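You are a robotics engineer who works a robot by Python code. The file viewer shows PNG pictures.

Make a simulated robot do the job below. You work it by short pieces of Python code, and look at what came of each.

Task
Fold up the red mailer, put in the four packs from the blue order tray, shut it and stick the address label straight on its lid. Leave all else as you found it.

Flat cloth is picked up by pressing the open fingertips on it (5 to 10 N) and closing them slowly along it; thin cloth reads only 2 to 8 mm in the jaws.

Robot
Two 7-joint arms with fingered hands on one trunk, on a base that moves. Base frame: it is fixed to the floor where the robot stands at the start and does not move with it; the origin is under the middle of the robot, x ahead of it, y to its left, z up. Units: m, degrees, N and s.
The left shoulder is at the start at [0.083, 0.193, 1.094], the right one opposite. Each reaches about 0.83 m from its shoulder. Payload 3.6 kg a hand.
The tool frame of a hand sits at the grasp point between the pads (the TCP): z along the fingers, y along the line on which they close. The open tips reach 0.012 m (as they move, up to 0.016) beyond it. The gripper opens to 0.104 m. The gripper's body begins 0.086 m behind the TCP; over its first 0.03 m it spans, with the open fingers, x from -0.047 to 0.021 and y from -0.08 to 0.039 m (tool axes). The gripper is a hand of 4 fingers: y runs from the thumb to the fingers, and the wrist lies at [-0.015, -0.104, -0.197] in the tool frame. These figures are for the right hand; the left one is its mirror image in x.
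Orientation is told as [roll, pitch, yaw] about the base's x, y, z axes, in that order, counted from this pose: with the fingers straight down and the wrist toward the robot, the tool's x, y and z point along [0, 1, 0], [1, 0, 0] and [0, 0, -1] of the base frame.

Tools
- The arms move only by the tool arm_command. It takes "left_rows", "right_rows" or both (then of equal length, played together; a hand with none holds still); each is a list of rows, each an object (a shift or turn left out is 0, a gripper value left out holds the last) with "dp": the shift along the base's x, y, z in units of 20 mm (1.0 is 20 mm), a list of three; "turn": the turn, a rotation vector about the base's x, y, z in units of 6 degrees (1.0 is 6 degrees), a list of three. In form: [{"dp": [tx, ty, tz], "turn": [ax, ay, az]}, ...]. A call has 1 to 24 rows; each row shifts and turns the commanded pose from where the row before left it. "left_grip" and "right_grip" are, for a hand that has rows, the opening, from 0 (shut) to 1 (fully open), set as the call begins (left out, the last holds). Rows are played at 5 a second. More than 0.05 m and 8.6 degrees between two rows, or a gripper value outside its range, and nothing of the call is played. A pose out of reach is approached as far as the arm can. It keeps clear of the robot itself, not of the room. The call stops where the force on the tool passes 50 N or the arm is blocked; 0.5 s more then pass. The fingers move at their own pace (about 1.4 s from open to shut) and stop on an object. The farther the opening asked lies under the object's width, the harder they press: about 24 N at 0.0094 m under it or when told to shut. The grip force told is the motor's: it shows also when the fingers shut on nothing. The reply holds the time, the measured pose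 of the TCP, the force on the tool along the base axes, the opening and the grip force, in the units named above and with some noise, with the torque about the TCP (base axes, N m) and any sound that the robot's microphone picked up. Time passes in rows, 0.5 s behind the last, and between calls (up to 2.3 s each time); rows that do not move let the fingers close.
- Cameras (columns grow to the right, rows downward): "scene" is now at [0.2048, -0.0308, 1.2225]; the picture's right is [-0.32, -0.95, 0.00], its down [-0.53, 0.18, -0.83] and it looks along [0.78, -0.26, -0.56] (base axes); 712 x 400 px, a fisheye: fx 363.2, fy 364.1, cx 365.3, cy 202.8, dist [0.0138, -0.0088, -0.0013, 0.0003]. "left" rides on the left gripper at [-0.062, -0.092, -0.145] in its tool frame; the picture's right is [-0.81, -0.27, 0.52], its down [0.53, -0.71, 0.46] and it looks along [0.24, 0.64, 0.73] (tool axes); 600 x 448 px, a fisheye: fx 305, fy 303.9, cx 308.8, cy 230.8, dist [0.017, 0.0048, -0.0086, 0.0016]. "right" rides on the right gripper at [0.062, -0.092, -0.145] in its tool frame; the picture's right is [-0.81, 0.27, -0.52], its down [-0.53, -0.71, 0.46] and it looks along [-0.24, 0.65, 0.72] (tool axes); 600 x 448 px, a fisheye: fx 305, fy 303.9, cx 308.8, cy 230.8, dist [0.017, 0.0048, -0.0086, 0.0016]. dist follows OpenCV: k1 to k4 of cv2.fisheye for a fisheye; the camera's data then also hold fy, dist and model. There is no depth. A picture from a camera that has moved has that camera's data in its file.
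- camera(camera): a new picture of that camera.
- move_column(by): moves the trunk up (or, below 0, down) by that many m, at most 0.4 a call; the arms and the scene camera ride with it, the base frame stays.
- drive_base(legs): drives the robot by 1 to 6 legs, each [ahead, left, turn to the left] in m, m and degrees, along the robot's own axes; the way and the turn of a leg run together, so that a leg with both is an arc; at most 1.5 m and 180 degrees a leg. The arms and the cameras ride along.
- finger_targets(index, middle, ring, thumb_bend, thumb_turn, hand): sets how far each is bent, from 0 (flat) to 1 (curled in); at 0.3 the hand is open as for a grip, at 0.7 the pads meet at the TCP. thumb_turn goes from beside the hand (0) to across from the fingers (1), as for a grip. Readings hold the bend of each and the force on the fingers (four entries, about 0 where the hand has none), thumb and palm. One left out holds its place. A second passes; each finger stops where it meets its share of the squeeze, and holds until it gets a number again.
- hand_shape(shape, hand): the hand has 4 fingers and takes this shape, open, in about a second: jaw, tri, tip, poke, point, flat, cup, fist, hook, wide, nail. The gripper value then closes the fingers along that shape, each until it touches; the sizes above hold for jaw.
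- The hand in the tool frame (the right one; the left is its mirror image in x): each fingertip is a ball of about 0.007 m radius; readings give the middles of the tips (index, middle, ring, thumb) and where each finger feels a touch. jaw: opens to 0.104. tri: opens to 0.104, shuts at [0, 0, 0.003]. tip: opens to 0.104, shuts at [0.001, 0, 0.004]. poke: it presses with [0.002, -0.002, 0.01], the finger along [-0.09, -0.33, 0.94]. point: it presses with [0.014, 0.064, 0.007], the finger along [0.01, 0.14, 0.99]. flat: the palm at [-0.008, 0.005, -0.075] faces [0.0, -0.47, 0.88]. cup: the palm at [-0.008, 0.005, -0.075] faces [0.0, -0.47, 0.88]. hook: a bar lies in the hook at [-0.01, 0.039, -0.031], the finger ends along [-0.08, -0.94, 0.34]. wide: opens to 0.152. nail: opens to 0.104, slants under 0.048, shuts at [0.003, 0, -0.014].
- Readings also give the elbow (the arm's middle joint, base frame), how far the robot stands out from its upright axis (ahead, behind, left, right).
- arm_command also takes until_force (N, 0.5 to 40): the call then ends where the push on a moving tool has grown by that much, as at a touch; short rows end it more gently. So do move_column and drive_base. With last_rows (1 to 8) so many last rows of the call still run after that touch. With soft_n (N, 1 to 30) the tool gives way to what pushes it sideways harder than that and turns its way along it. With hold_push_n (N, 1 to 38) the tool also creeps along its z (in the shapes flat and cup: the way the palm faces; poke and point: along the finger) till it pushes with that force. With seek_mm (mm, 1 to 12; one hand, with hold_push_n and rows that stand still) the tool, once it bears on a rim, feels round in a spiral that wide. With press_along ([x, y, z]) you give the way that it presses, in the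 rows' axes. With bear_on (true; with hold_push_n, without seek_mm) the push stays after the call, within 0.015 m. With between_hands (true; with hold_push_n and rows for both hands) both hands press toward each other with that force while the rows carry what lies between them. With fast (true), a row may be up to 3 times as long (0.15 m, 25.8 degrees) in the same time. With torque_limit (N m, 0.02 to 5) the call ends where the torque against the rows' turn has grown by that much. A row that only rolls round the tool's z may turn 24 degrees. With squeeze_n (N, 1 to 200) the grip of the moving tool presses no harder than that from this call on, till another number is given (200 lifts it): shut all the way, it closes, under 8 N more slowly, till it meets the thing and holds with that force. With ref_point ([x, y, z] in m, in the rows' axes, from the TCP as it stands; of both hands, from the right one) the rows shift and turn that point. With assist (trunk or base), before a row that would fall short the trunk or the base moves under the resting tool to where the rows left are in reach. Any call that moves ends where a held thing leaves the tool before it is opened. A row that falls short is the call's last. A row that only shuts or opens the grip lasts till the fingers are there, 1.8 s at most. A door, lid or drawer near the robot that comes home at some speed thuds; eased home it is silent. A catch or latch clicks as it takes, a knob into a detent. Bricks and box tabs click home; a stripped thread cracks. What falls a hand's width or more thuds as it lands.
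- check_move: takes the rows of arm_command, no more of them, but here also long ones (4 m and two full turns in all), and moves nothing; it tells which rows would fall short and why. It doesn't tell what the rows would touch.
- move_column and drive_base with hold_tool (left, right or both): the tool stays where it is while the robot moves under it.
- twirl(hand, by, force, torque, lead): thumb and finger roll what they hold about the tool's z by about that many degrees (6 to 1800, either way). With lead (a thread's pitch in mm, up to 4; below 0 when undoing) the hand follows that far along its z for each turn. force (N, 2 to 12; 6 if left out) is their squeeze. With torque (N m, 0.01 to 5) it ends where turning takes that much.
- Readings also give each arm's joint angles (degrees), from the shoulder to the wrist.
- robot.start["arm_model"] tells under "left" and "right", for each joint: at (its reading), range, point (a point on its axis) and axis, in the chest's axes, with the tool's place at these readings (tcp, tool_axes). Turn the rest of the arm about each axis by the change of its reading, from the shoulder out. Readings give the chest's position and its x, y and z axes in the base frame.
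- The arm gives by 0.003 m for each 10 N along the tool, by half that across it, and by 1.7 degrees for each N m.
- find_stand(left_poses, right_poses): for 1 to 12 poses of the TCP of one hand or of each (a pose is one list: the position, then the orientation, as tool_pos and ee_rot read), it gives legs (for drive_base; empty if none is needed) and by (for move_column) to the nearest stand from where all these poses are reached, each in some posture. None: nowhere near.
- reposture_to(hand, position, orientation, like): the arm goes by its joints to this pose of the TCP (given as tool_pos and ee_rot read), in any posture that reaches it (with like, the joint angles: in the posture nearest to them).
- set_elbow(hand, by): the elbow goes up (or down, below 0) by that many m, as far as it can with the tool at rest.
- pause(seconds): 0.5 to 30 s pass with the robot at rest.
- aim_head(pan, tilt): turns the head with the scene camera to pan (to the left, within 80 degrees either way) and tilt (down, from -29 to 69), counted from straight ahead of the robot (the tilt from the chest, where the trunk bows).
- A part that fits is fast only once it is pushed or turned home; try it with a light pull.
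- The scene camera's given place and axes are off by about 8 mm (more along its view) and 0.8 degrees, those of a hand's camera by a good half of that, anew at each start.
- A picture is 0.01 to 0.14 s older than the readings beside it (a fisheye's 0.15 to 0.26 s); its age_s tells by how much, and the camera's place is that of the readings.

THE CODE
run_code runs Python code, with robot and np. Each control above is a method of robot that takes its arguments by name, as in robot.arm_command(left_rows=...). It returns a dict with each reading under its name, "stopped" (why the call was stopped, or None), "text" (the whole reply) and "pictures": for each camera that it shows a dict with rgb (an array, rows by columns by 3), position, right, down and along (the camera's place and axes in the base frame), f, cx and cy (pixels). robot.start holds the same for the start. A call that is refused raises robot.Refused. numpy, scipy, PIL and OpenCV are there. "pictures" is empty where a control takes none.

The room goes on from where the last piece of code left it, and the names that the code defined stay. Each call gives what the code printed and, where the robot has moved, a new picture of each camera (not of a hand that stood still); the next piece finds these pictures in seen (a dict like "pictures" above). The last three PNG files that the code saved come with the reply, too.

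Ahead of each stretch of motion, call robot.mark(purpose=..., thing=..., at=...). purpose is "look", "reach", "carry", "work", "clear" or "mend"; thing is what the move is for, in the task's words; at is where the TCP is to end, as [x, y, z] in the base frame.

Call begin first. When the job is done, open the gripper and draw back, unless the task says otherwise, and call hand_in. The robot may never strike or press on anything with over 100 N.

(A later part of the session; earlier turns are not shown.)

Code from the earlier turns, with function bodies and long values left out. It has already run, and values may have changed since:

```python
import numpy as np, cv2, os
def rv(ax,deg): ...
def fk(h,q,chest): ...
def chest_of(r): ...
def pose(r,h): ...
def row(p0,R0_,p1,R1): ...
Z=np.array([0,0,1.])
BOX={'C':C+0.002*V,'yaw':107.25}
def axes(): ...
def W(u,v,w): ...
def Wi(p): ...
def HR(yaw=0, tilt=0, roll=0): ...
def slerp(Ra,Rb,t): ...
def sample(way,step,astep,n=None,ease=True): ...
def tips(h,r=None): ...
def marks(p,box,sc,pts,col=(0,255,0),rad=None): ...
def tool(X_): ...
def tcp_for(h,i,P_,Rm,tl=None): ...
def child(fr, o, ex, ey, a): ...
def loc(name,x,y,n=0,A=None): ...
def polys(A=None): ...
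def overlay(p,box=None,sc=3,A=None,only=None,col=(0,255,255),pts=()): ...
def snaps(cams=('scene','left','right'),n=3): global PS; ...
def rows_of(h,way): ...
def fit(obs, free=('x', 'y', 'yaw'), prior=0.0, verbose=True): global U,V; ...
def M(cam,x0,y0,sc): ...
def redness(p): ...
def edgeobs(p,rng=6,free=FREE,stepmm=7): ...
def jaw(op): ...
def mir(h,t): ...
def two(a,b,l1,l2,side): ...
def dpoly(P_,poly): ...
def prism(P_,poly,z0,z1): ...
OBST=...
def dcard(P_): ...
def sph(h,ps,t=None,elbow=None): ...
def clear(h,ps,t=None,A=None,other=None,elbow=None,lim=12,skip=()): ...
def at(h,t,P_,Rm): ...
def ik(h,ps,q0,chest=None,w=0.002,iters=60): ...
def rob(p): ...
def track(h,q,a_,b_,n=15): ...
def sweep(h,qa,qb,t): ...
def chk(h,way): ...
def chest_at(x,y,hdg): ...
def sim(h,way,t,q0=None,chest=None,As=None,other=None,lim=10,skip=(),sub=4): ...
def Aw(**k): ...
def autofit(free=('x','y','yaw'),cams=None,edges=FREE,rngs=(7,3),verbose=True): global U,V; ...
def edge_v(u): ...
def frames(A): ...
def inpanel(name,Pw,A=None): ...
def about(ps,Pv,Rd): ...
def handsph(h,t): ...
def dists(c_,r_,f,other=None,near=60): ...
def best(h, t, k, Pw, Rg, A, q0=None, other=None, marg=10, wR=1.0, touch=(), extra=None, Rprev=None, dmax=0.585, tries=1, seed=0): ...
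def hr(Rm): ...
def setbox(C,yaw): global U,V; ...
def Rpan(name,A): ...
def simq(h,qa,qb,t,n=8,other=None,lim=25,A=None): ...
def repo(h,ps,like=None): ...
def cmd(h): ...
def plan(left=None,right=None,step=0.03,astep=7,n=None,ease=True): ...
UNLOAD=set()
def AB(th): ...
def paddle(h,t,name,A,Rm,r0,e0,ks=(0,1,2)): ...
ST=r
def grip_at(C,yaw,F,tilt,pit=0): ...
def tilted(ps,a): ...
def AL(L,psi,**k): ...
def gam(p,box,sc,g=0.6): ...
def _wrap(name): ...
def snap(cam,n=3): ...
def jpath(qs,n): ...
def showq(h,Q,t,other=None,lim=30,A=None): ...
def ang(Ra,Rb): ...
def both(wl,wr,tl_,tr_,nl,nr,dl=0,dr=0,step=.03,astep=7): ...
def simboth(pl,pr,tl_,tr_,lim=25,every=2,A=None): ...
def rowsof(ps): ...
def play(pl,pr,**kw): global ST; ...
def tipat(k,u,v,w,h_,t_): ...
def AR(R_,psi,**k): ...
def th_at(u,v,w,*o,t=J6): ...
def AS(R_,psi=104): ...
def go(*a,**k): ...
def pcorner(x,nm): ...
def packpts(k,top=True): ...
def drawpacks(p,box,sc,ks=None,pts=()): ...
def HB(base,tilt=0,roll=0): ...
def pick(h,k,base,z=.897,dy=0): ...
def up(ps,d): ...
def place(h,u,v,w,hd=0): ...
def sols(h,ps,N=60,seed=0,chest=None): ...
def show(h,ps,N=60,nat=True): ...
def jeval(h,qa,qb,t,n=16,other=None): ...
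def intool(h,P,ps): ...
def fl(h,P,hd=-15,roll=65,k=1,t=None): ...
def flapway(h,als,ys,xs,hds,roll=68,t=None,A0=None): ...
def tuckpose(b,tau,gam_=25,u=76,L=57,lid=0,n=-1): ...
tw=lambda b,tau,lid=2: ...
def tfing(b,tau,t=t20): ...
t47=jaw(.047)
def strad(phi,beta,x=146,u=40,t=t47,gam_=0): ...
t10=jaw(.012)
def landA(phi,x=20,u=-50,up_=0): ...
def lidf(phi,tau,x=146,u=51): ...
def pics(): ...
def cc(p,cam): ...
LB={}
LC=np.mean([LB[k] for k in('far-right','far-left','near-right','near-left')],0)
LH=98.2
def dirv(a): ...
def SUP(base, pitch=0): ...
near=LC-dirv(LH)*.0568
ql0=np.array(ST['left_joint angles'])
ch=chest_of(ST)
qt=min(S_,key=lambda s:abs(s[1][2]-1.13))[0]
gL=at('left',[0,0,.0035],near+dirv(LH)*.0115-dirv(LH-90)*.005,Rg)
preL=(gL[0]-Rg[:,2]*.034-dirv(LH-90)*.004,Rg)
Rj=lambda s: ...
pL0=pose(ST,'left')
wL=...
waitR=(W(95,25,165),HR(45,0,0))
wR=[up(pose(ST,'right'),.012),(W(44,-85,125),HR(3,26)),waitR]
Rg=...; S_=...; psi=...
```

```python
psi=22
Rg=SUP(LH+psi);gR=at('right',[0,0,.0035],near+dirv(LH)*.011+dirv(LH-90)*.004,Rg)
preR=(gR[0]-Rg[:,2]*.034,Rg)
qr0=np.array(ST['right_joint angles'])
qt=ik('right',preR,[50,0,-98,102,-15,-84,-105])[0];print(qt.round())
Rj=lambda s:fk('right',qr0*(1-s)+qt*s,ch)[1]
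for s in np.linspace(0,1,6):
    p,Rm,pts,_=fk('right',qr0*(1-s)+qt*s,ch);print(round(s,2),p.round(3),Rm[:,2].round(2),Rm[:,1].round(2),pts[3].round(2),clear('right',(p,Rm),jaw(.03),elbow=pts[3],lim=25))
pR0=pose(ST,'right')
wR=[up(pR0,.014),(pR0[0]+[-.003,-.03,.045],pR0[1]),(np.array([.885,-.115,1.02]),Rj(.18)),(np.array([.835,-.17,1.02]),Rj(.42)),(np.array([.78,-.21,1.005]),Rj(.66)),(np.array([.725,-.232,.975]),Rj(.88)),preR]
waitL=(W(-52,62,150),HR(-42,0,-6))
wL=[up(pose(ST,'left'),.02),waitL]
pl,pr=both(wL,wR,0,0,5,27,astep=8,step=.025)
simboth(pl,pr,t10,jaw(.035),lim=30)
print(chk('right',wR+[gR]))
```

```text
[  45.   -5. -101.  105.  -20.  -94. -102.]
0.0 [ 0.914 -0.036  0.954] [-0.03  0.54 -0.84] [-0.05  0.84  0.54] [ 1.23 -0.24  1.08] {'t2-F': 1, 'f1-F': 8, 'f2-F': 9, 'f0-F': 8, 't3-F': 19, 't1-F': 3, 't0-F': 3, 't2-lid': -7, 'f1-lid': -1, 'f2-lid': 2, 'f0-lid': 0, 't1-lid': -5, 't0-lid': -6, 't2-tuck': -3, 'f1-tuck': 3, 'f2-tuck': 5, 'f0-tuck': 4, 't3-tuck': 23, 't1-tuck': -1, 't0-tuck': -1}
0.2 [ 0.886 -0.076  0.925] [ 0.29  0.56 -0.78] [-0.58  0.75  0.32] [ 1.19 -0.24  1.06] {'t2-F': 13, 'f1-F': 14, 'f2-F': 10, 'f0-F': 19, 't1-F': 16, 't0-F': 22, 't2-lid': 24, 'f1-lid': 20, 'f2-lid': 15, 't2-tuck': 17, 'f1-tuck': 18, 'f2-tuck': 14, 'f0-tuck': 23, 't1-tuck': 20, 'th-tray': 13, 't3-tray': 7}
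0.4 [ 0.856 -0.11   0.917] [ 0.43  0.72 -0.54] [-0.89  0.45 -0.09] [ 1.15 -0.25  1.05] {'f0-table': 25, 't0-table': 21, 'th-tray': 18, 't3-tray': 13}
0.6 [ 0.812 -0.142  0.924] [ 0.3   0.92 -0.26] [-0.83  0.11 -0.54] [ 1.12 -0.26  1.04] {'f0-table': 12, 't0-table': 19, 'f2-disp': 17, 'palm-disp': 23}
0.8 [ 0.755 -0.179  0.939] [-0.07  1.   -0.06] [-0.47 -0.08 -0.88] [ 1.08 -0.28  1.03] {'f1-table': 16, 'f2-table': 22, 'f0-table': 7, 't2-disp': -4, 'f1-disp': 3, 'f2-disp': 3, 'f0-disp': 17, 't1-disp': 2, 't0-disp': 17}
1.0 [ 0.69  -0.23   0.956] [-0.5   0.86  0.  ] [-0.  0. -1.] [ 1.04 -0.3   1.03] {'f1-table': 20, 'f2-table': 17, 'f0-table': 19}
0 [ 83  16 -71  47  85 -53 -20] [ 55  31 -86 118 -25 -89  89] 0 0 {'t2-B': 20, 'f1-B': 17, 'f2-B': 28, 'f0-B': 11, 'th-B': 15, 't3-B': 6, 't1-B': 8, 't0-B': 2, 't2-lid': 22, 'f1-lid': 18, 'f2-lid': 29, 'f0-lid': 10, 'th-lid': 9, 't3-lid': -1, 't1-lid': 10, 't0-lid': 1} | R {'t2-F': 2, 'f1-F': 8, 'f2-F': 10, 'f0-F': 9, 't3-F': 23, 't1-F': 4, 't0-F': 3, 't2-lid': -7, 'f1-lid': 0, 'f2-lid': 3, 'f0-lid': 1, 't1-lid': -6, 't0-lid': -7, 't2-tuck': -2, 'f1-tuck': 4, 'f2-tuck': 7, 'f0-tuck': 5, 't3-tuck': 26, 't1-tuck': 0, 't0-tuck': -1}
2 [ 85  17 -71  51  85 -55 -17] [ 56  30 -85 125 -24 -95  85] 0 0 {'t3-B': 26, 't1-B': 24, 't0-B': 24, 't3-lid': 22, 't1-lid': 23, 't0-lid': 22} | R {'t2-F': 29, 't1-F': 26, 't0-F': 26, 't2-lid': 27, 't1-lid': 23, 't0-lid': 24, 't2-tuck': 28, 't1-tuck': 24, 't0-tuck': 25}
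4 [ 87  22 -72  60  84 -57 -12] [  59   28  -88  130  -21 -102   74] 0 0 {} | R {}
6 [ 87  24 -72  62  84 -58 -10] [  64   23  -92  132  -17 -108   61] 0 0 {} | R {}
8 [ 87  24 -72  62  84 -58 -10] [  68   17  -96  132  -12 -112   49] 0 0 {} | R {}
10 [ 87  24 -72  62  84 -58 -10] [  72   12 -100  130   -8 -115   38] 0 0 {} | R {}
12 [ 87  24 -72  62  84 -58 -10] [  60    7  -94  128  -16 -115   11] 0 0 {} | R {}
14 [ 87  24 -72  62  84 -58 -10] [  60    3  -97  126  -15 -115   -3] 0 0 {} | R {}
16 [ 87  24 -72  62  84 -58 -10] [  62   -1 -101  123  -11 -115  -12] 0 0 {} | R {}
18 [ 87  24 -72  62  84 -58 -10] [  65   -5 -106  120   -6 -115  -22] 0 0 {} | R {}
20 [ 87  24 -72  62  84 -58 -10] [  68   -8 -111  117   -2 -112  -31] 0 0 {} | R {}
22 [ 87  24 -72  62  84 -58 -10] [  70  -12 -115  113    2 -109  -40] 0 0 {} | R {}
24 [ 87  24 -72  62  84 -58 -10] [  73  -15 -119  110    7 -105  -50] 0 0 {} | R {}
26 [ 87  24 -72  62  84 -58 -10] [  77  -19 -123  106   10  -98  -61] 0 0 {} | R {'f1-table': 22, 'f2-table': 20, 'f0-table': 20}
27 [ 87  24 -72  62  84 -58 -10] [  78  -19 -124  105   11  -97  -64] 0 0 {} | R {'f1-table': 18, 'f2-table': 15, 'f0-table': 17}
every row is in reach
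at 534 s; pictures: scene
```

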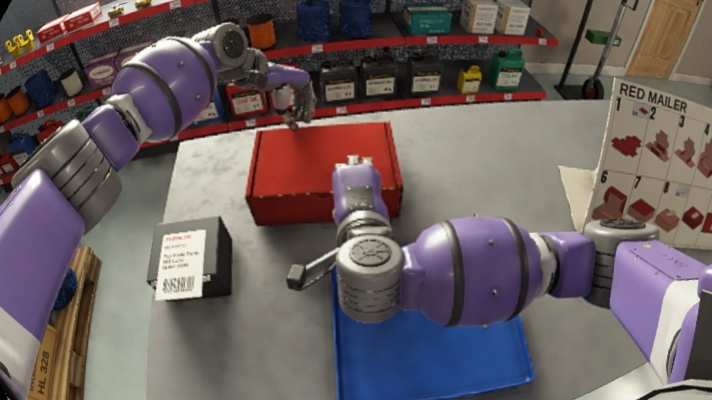

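```python
psi=25
Rg=SUP(LH+psi);gR=at('right',[0,0,.0035],near+dirv(LH)*.011+dirv(LH-90)*.004,Rg)
preR=(gR[0]-Rg[:,2]*.034,Rg)
qt=ik('right',preR,[50,0,-98,102,-15,-84,-105])[0];print(qt.round())
dq=np.array([2,0,0,9,0,1,0]);wR=[up(pR0,.014),(pR0[0]+[-.006,-.025,.034],pR0[1])]
for s,dz,dy in((.16,.03,0),(.32,.035,0),(.48,.03,0),(.64,.02,-.005),(.8,.012,-.012),(.92,.004,-.006)):
    p,Rm,pts,_=fk('right',qr0*(1-s)+qt*s+dq*np.sin(np.pi*s),ch);wR.append((p+[0,dy,dz],Rm))
wR.append(preR);print(np.array([w[0] for w in wR]).round(3))
pl,pr=both(wL,wR,0,0,5,26,astep=8,step=.025)
print(max(ang(a[1],b[1]) for a,b in zip(pr,pr[1:])))
simboth(pl,pr,t10,jaw(.03),lim=30)
print(chk('right',wR+[gR]))
```

```text
[  46.   -3. -101.  107.  -19.  -91. -103.]
[[ 0.914 -0.038  0.968]
 [ 0.908 -0.063  0.988]
 [ 0.874 -0.079  0.984]
 [ 0.842 -0.115  0.996]
 [ 0.812 -0.143  0.999]
 [ 0.779 -0.171  0.993]
 [ 0.743 -0.202  0.982]
 [ 0.712 -0.218  0.967]
 [ 0.691 -0.229  0.956]]
8.444150614785743
0 [ 83  16 -71  47  85 -53 -20] [ 55  31 -86 118 -25 -89  89] 0 0 {'t2-B': 20, 'f1-B': 17, 'f2-B': 28, 'f0-B': 11, 'th-B': 15, 't3-B': 6, 't1-B': 8, 't0-B': 2, 't2-lid': 22, 'f1-lid': 18, 'f2-lid': 29, 'f0-lid': 10, 'th-lid': 9, 't3-lid': -1, 't1-lid': 10, 't0-lid': 1} | R {'t2-F': 0, 'f1-F': 6, 'f2-F': 8, 'f0-F': 7, 'th-F': 29, 't3-F': 20, 't1-F': 2, 't0-F': 1, 't2-lid': -7, 'f1-lid': -1, 'f2-lid': 2, 'f0-lid': -1, 't1-lid': -5, 't0-lid': -6, 't2-tuck': -4, 'f1-tuck': 2, 'f2-tuck': 5, 'f0-tuck': 3, 't3-tuck': 24, 't1-tuck': -2, 't0-tuck': -3}
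2 [ 85  17 -71  51  85 -55 -17] [ 56  30 -85 125 -24 -95  85] 0 0 {'t3-B': 26, 't1-B': 24, 't0-B': 24, 't3-lid': 22, 't1-lid': 23, 't0-lid': 22} | R {'t2-F': 27, 't1-F': 23, 't0-F': 24, 't2-lid': 26, 't1-lid': 22, 't0-lid': 23, 't2-tuck': 27, 't1-tuck': 23, 't0-tuck': 24}
4 [ 87  22 -72  60  84 -57 -12] [ 60  28 -90 125 -21 -96  74] 0 0 {} | R {}
6 [ 87  24 -72  62  84 -58 -10] [ 65  25 -94 125 -17 -95  61] 0 0 {} | R {}
8 [ 87  24 -72  62  84 -58 -10] [ 69  21 -99 126 -14 -96  49] 0 0 {} | R {}
10 [ 87  24 -72  62  84 -58 -10] [  74   16 -104  126  -10  -98   37] 0 0 {} | R {}
12 [ 87  24 -72  62  84 -58 -10] [  78   11 -109  126   -7  -99   27] 0 0 {} | R {}
14 [ 87  24 -72  62  84 -58 -10] [  81    6 -113  125   -3  -99   16] 0 0 {} | R {}
16 [ 87  24 -72  62  84 -58 -10] [  84    0 -118  123    1  -99    6] 0 0 {} | R {'f0-disp': 23}
18 [ 87  24 -72  62  84 -58 -10] [  87   -7 -122  121    6  -99   -4] 0 0 {} | R {'f1-disp': 22, 'f0-disp': 22, 't1-disp': 27, 't0-disp': 27}
20 [ 87  24 -72  62  84 -58 -10] [  89  -13 -125  118   11  -98  -14] 0 0 {} | R {'t2-disp': 27, 'f1-disp': 22, 'f2-disp': 29, 'f0-disp': 23, 't1-disp': 17, 't0-disp': 18}
22 [ 87  24 -72  62  84 -58 -10] [  91  -19 -129  114   16  -95  -25] 0 0 {} | R {'t1-disp': 23, 't0-disp': 22}
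24 [ 87  24 -72  62  84 -58 -10] [  90  -23 -130  110   18  -93  -40] 0 0 {} | R {'f0-table': 27, 't0-disp': 28}
26 [ 87  24 -72  62  84 -58 -10] [  87  -23 -129  107   17  -92  -56] 0 0 {} | R {'f1-table': 20, 'f2-table': 17, 'f0-table': 19}
every row is in reach
at 534 s; pictures: scene
```

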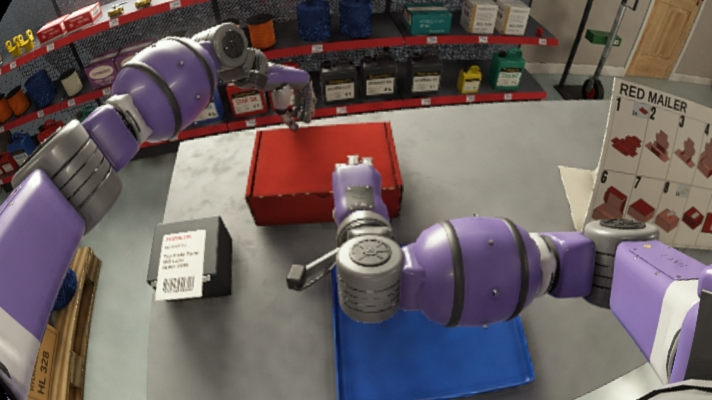

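```python
OBST['label']=([tuple(LB[k][:2]) for k in('far-left','far-right','near-right','near-left')],.955,.957)
wR=[up(pR0,.014),(pR0[0]+[-.006,-.025,.034],pR0[1])]
for s,dz,dy,dx in((.16,.03,0,0),(.32,.033,-.002,0),(.48,.026,-.01,.003),(.64,.014,-.022,.006),(.8,.005,-.028,.006),(.92,.0,-.016,.004)):
    p,Rm,pts,_=fk('right',qr0*(1-s)+qt*s+dq*np.sin(np.pi*s),ch);wR.append((p+[dx,dy,dz],Rm))
wR.append(preR);print(np.array([w[0] for w in wR]).round(3))
pl,pr=both(wL,wR,0,0,5,27,astep=8,step=.025)
print(max(ang(a[1],b[1]) for a,b in zip(pr,pr[1:])))
q=np.array(ST['right_joint angles'])
for i,b in enumerate(pr):
    q,e,el=ik('right',b,q)
    if i>12:print(i,q.round().astype(int),round(e*1e3),el.round(2),clear('right',b,jaw(.03),elbow=el,lim=26,other=sph('left',waitL,t10,elbow=[.6,-.22,1.21])))
print(chk('right',wR+[gR]))
```

```text
[[ 0.914 -0.038  0.968]
 [ 0.908 -0.063  0.988]
 [ 0.874 -0.079  0.984]
 [ 0.842 -0.117  0.994]
 [ 0.815 -0.153  0.995]
 [ 0.785 -0.188  0.987]
 [ 0.749 -0.218  0.975]
 [ 0.716 -0.228  0.963]
 [ 0.691 -0.229  0.956]]
8.119375591140155
13 [  78   10 -111  126   -7 -100   24] 0 [ 1.11 -0.17  1.15] {}
14 [  79    7 -113  126   -5 -101   19] 0 [ 1.1  -0.17  1.16] {}
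15 [  81    4 -115  125   -3 -101   15] 0 [ 1.08 -0.16  1.16] {}
16 [  82    1 -118  125   -2 -102   10] 0 [ 1.06 -0.16  1.17] {}
17 [  83   -2 -120  124    0 -102    5] 0 [ 1.05 -0.17  1.17] {}
18 [  84   -5 -122  123    2 -102    0] 0 [ 1.03 -0.17  1.18] {}
19 [  85   -9 -124  121    5 -102   -4] 0 [ 1.02 -0.17  1.18] {'f2-label': 25}
20 [  86  -12 -125  120    7 -101   -9] 0 [ 1.   -0.18  1.19] {'t2-label': 25, 'f1-label': 25, 'f2-label': 22}
21 [  87  -15 -127  118   10 -100  -14] 0 [ 0.98 -0.18  1.19] {'t2-label': 19, 'f1-label': 22, 'f2-label': 22, 't1-label': 20}
22 [  88  -18 -128  116   12  -99  -20] 0 [ 0.97 -0.19  1.2 ] {'t2-label': 19, 'f1-label': 23, 'f2-label': 25, 't1-label': 16}
23 [  89  -21 -130  114   15  -97  -25] 0 [ 0.96 -0.19  1.21] {'t2-label': 21, 'f1-label': 25, 't1-label': 15, 't0-label': 22}
24 [  90  -23 -131  113   17  -95  -31] 0 [ 0.95 -0.2   1.21] {'t2-label': 25, 't1-label': 19, 't0-label': 20}
25 [  89  -23 -130  110   17  -94  -41] 0 [ 0.95 -0.2   1.2 ] {'f0-table': 23, 't1-label': 22, 't0-label': 20}
26 [  87  -23 -130  108   17  -93  -51] 0 [ 0.95 -0.2   1.2 ] {'f1-table': 22, 'f2-table': 20, 'f0-table': 20, 't3-label': 24, 't1-label': 24, 't0-label': 20}
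27 [  87  -23 -129  107   17  -92  -56] 0 [ 0.95 -0.2   1.2 ] {'f1-table': 20, 'f2-table': 17, 'f0-table': 19, 't3-label': 22, 't1-label': 25, 't0-label': 21}
every row is in reach
at 534 s; pictures: scene
```

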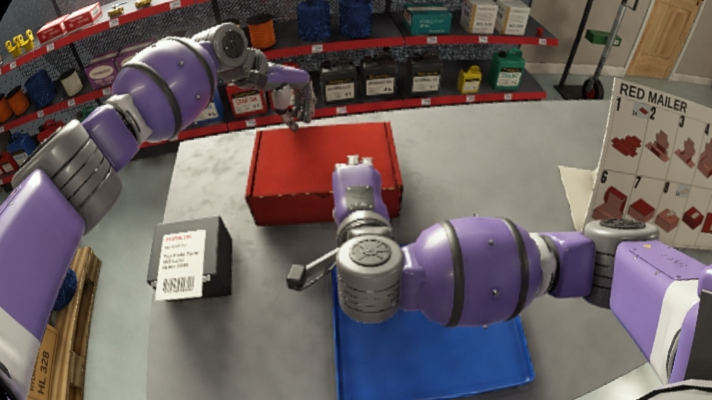

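```python
robot.mark(purpose='clear',thing='lid of the red mailer',at=[float(x) for x in wR[1][0]])
UNLOAD.update(['left','right'])
r=go(left=wL,right=wR[:2],n=6,still=1)
PS6=snaps()
overlay(PS6['left'],(200,50,600,448),3,only=['lid','F','L','R']).save('a.png')
gam(PS6['right'],(0,100,450,448),3,.7).save('c.png')
gam(PS6['scene'],(220,100,420,240),6,.7).save('b.png')
```

```text
t 535.7 stopped None
left [0.8133, 0.1132, 1.0326] [-6.0, -0.2, 51.3] F [0.6, 0.6, 0.1] T [-0.01, -0.01, -0.05] w 0.0136 0.0 jaw ff [0.0, 0.0, 0.0, 0.1, 0.0, 0.1]
   q [86.4, 23.4, -70.4, 61.5, 83.4, -58.1, -11.0] elbow [0.6056, -0.2149, 1.2171]
right [0.9074, -0.0614, 0.9885] [-0.1, -32.0, 93.2] F [0.3, 0.2, -0.4] T [0.01, 0.02, -0.03] w 0.0458 0.2 jaw ff [0.0, 0.0, 0.0, 0.0, 0.0, 0.0]
   q [55.3, 29.3, -84.4, 125.6, -23.9, -96.4, 84.0] elbow [1.2217, -0.2394, 1.0816]
  >> left joints allow a turn about the tool's z of: [30.0, -110.0]
  >> right joints allow a turn about the tool's z of: [80.0, -120.0]
  >> stops so far: 1
at 536 s; pictures: scene, right, left, a.png, c.png, b.png
```

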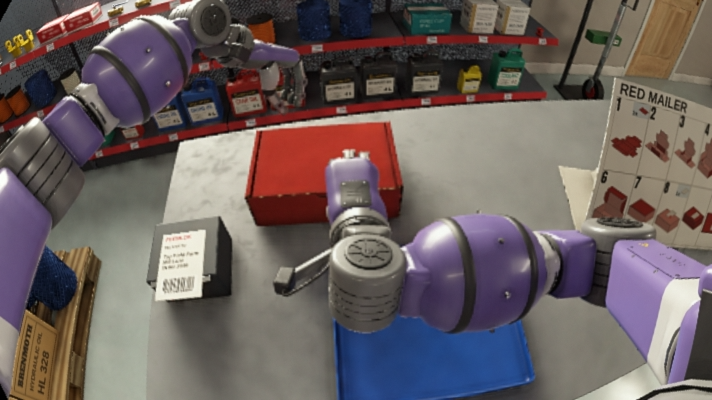

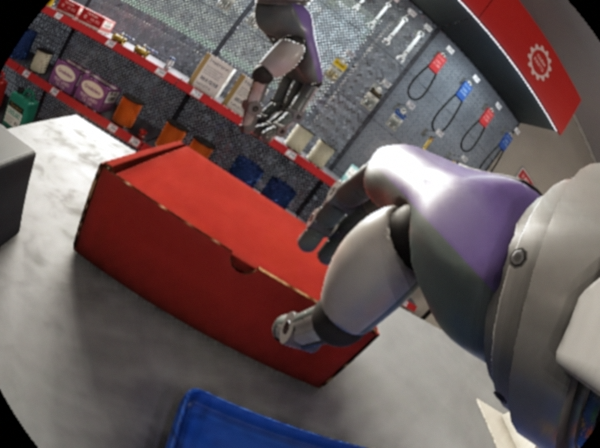

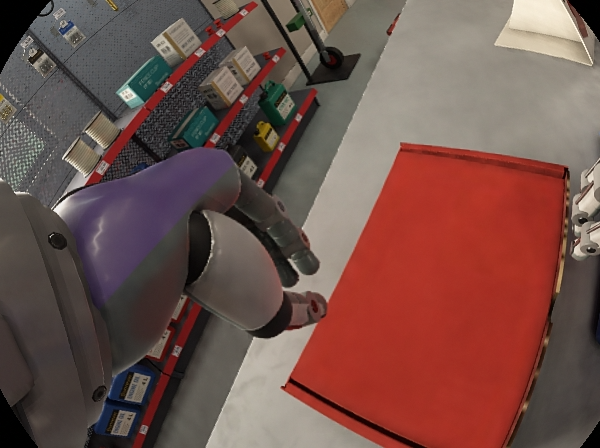

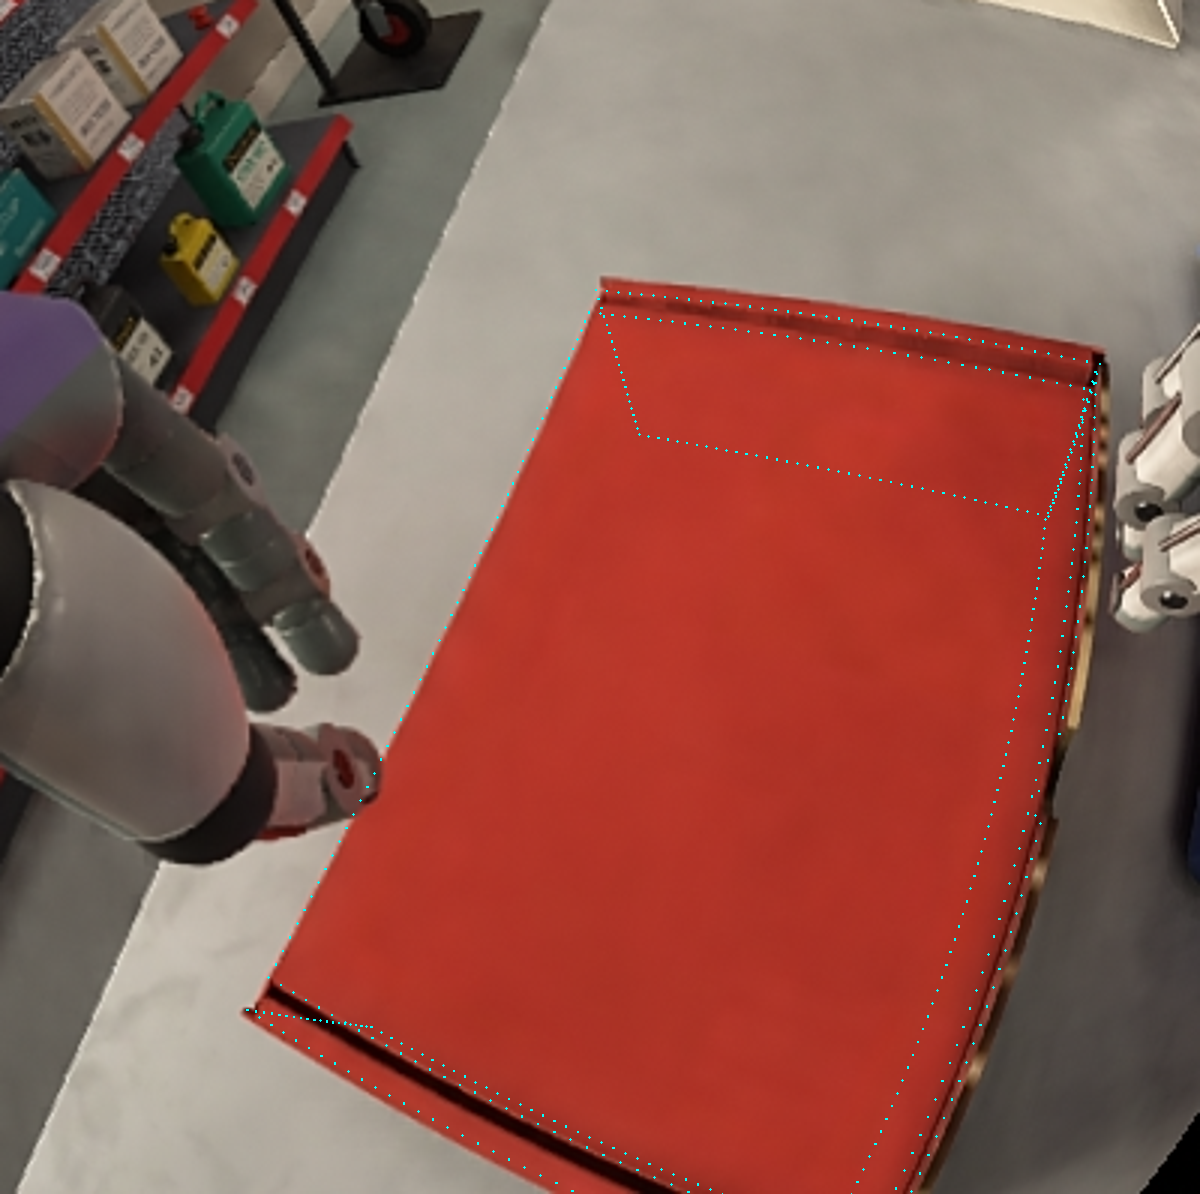

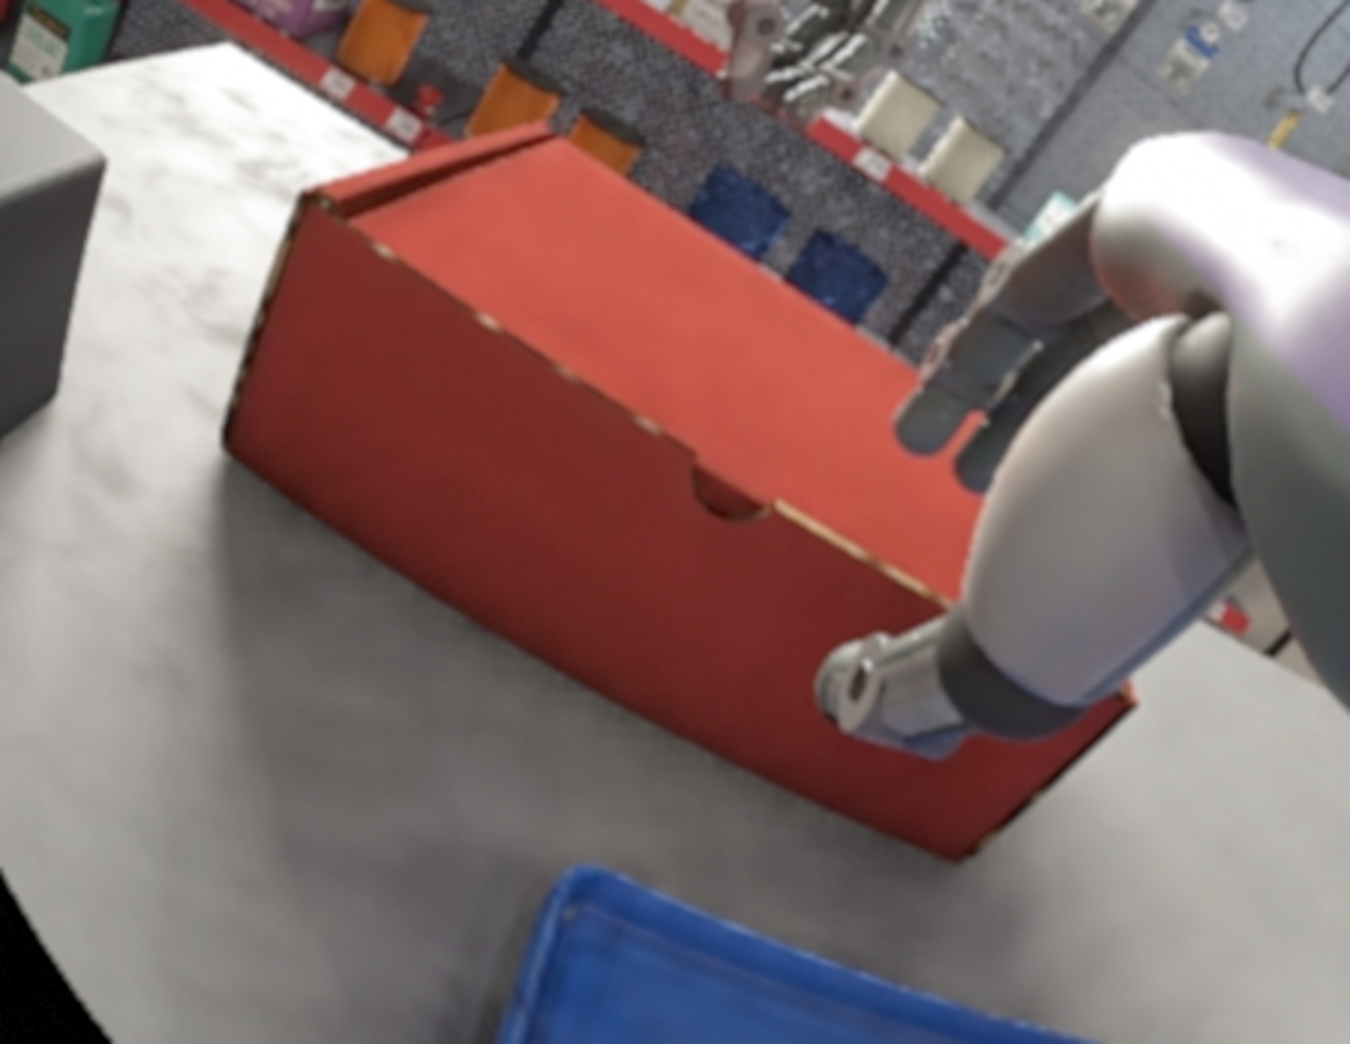

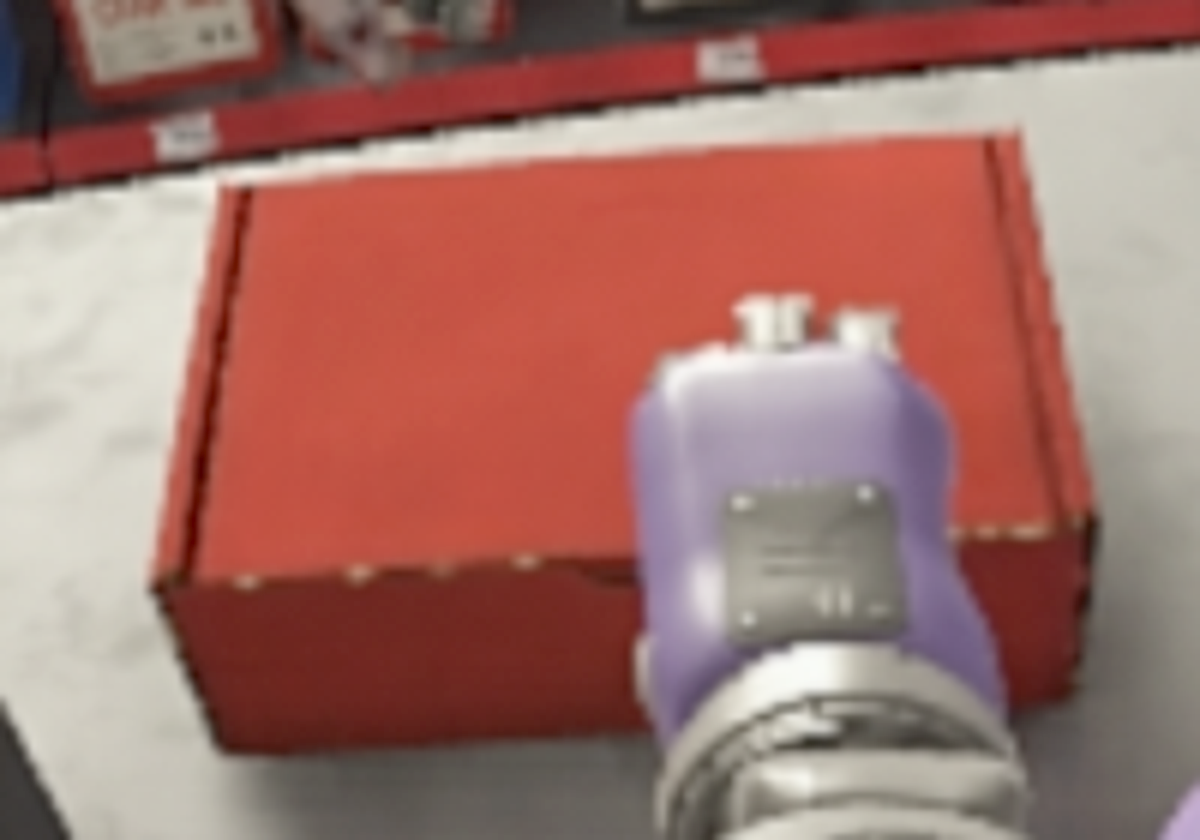

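```python
robot.mark(purpose='reach',thing='address label',at=[float(x) for x in gR[0]])
r=go(right=wR[2:],step=.025,astep=8,right_grip=.27)
PS7=snaps(('scene','right'))
LP=[LB[k] for k in('far-left','far-right','near-right','near-left')]
overlay(PS7['right'],(50,100,450,448),3,only=[],pts=LP+list(tips('right'))).save('a.png')
overlay(PS7['scene'],(100,180,340,400),5,only=[],pts=LP+list(tips('right'))).save('b.png')
```

```text
t 542.0 stopped None
right [0.6934, -0.2296, 0.958] [105.1, 89.9, 48.2] F [0.3, -0.4, -0.7] T [0.03, 0.01, -0.01] w 0.0261 0.1 jaw ff [0.1, 0.0, 0.0, 0.0, 0.1, 0.1]
   q [62.7, -8.7, -113.4, 107.4, -4.9, -95.7, -84.7] elbow [1.017, -0.2303, 1.0843]
  >> right joints allow a turn about the tool's z of: [90.0, -40.0]
  >> stops so far: 1
at 542 s; pictures: scene, right, a.png, b.png
```

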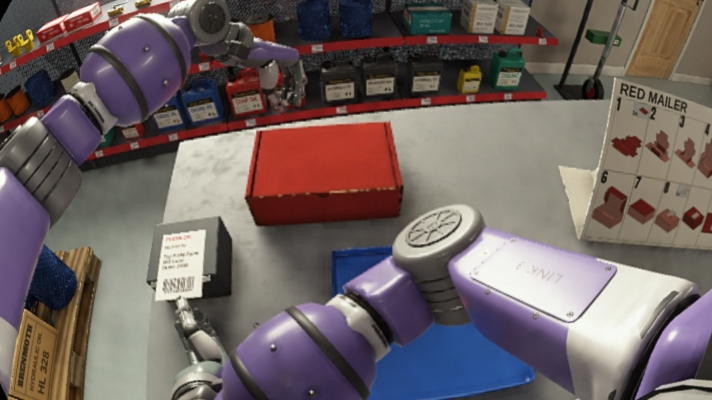

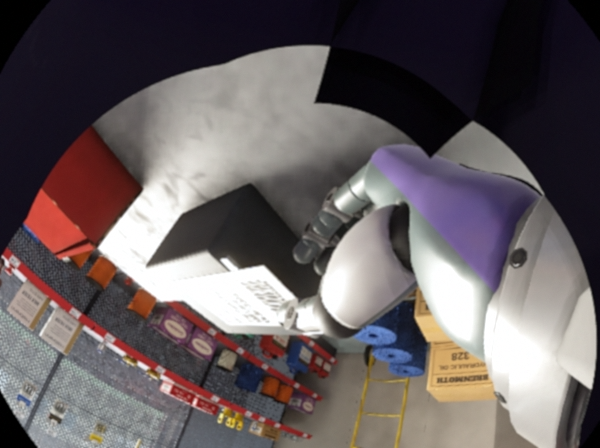

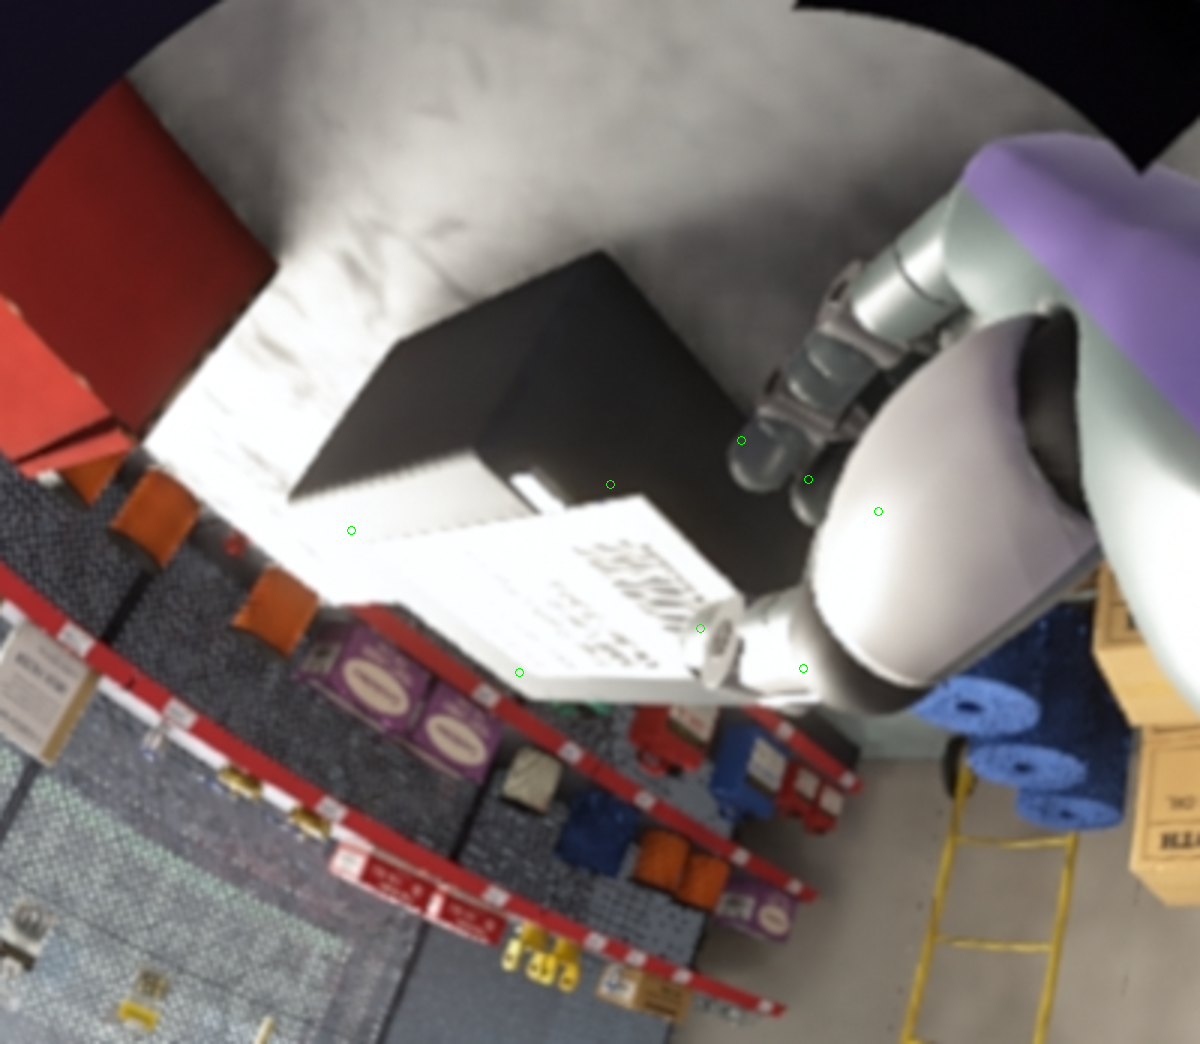

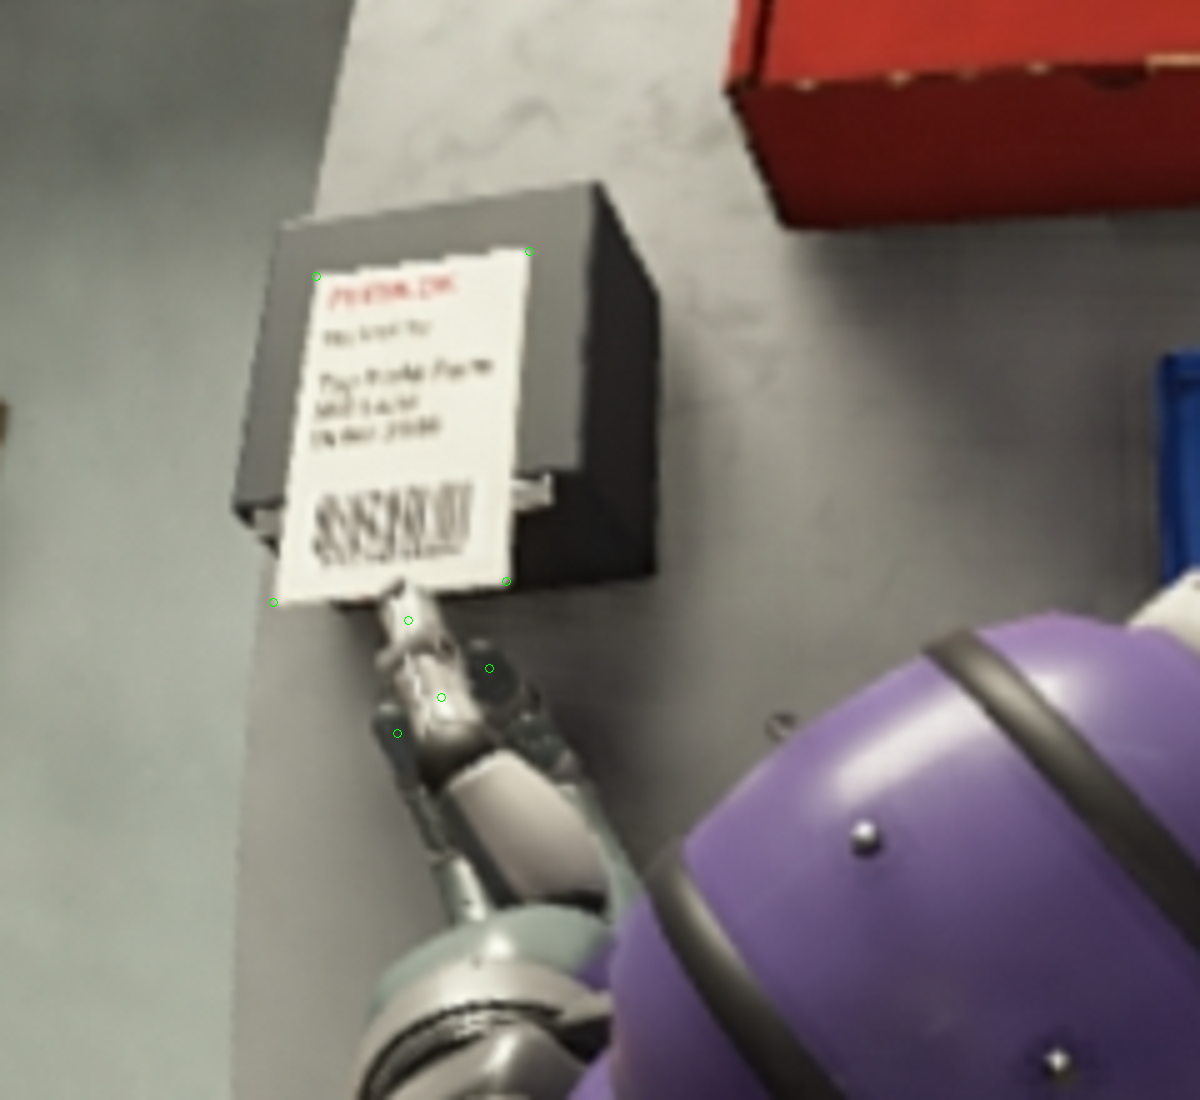

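```python
g2=(gR[0]-dirv(LH-90)*.001,gR[1])
r=go(right=[g2],step=.006,until_force=2.5,ease=False)
PS8=snaps(('scene','right'))
overlay(PS8['right'],(130,180,400,380),4,only=[],pts=LP+list(tips('right'))).save('a.png')
overlay(PS8['scene'],(130,200,260,350),7,only=[],pts=LP+list(tips('right'))).save('b.png')
T_=tips('right')-near;print(np.c_[T_@dirv(LH-90),T_@dirv(LH),T_[:,2]].round(4))
```

```text
t 543.9 stopped None
right [0.6708, -0.1998, 0.9549] [123.7, 89.9, 66.8] F [0.2, -0.3, 0.2] T [-0.02, -0.03, -0.01] w 0.0261 0.1 jaw ff [0.0, 0.1, 0.1, 0.0, 0.0, 0.1]
   q [54.3, -6.7, -102.9, 101.4, -10.8, -88.7, -97.1] elbow [1.0295, -0.2561, 1.058]
  >> right joints allow a turn about the tool's z of: [100.0, -40.0]
  >> stops so far: 1
[[ 0.0078  0.0151 -0.022 ]
 [-0.0076  0.0074 -0.0224]
 [-0.0213 -0.0028 -0.0222]
 [ 0.0023  0.0121  0.0213]]
at 544 s; pictures: scene, right, a.png, b.png
```

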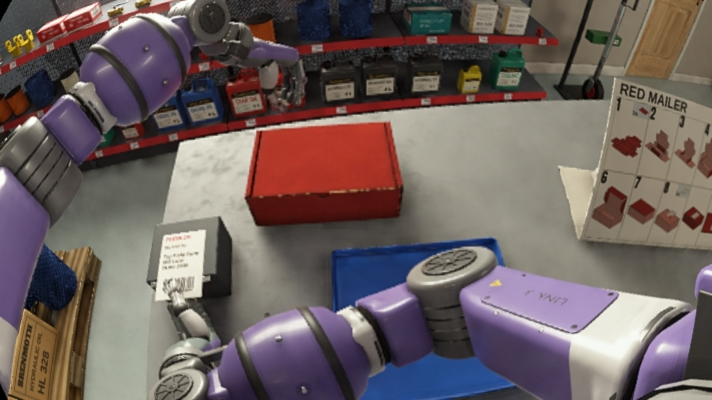

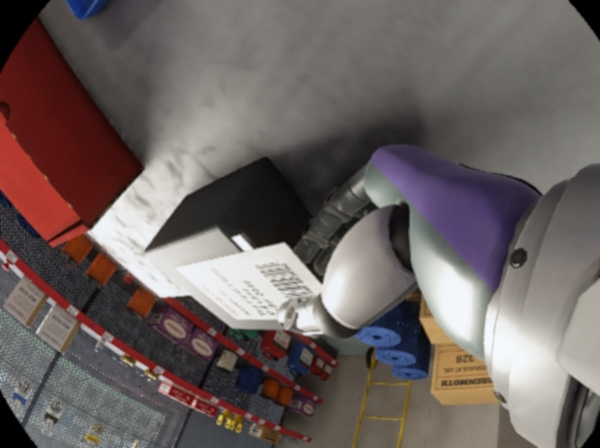

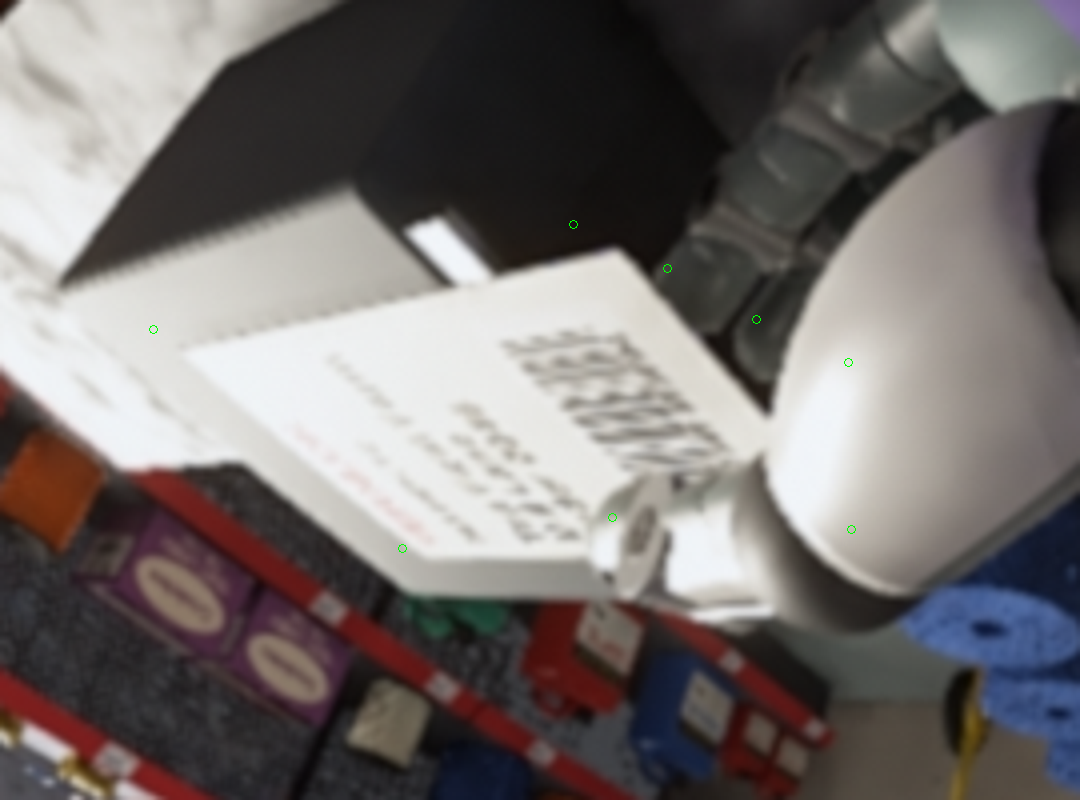

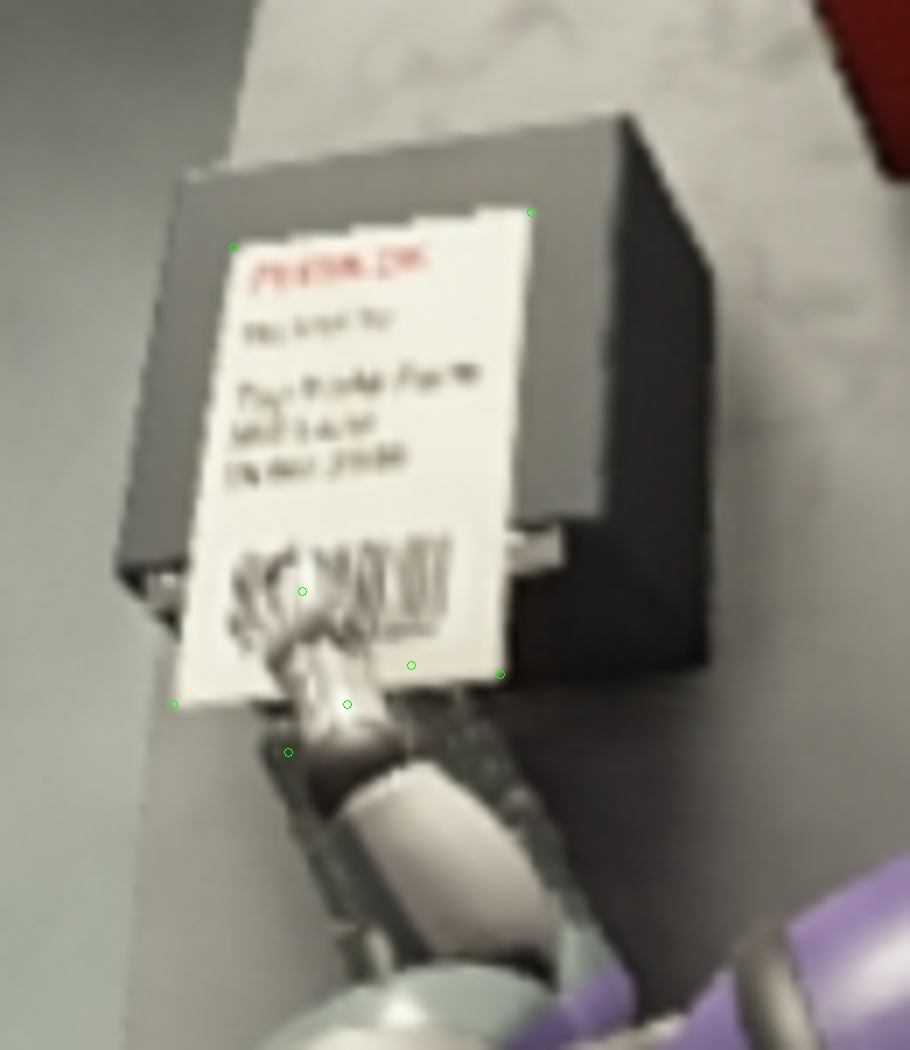

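```python
print(LC,LH,LB,LP,near)
print(OBST.keys() if hasattr(OBST,'keys') else OBST)
P0=snaps(['scene','right','left'])
from PIL import Image
for k in P0: Image.fromarray(P0[k]['rgb']).save(f'/tmp/{k}0.png')
```

```text
[ 0.6602 -0.1525  0.956 ] 98.2 {'far-right': array([ 0.6899, -0.0912,  0.9558]), 'far-left': array([ 0.614 , -0.1016,  0.957 ]), 'near-right': array([ 0.7069, -0.2033,  0.9568]), 'near-left': array([ 0.63  , -0.2141,  0.9554]), 'disp near-right': array([ 0.723 , -0.1685,  0.9545]), 'disp far-right': array([ 0.7065, -0.0626,  0.9535]), 'bar end': array([ 0.7162, -0.179 ,  0.956 ])} [array([ 0.614 , -0.1016,  0.957 ]), array([ 0.6899, -0.0912,  0.9558]), array([ 0.7069, -0.2033,  0.9568]), array([ 0.63  , -0.2141,  0.9554])] [ 0.6683 -0.2088  0.956 ]
dict_keys(['table', 'tray', 'disp', 'label'])
at 544 s; pictures: scene0.png, right0.png, left0.png
```

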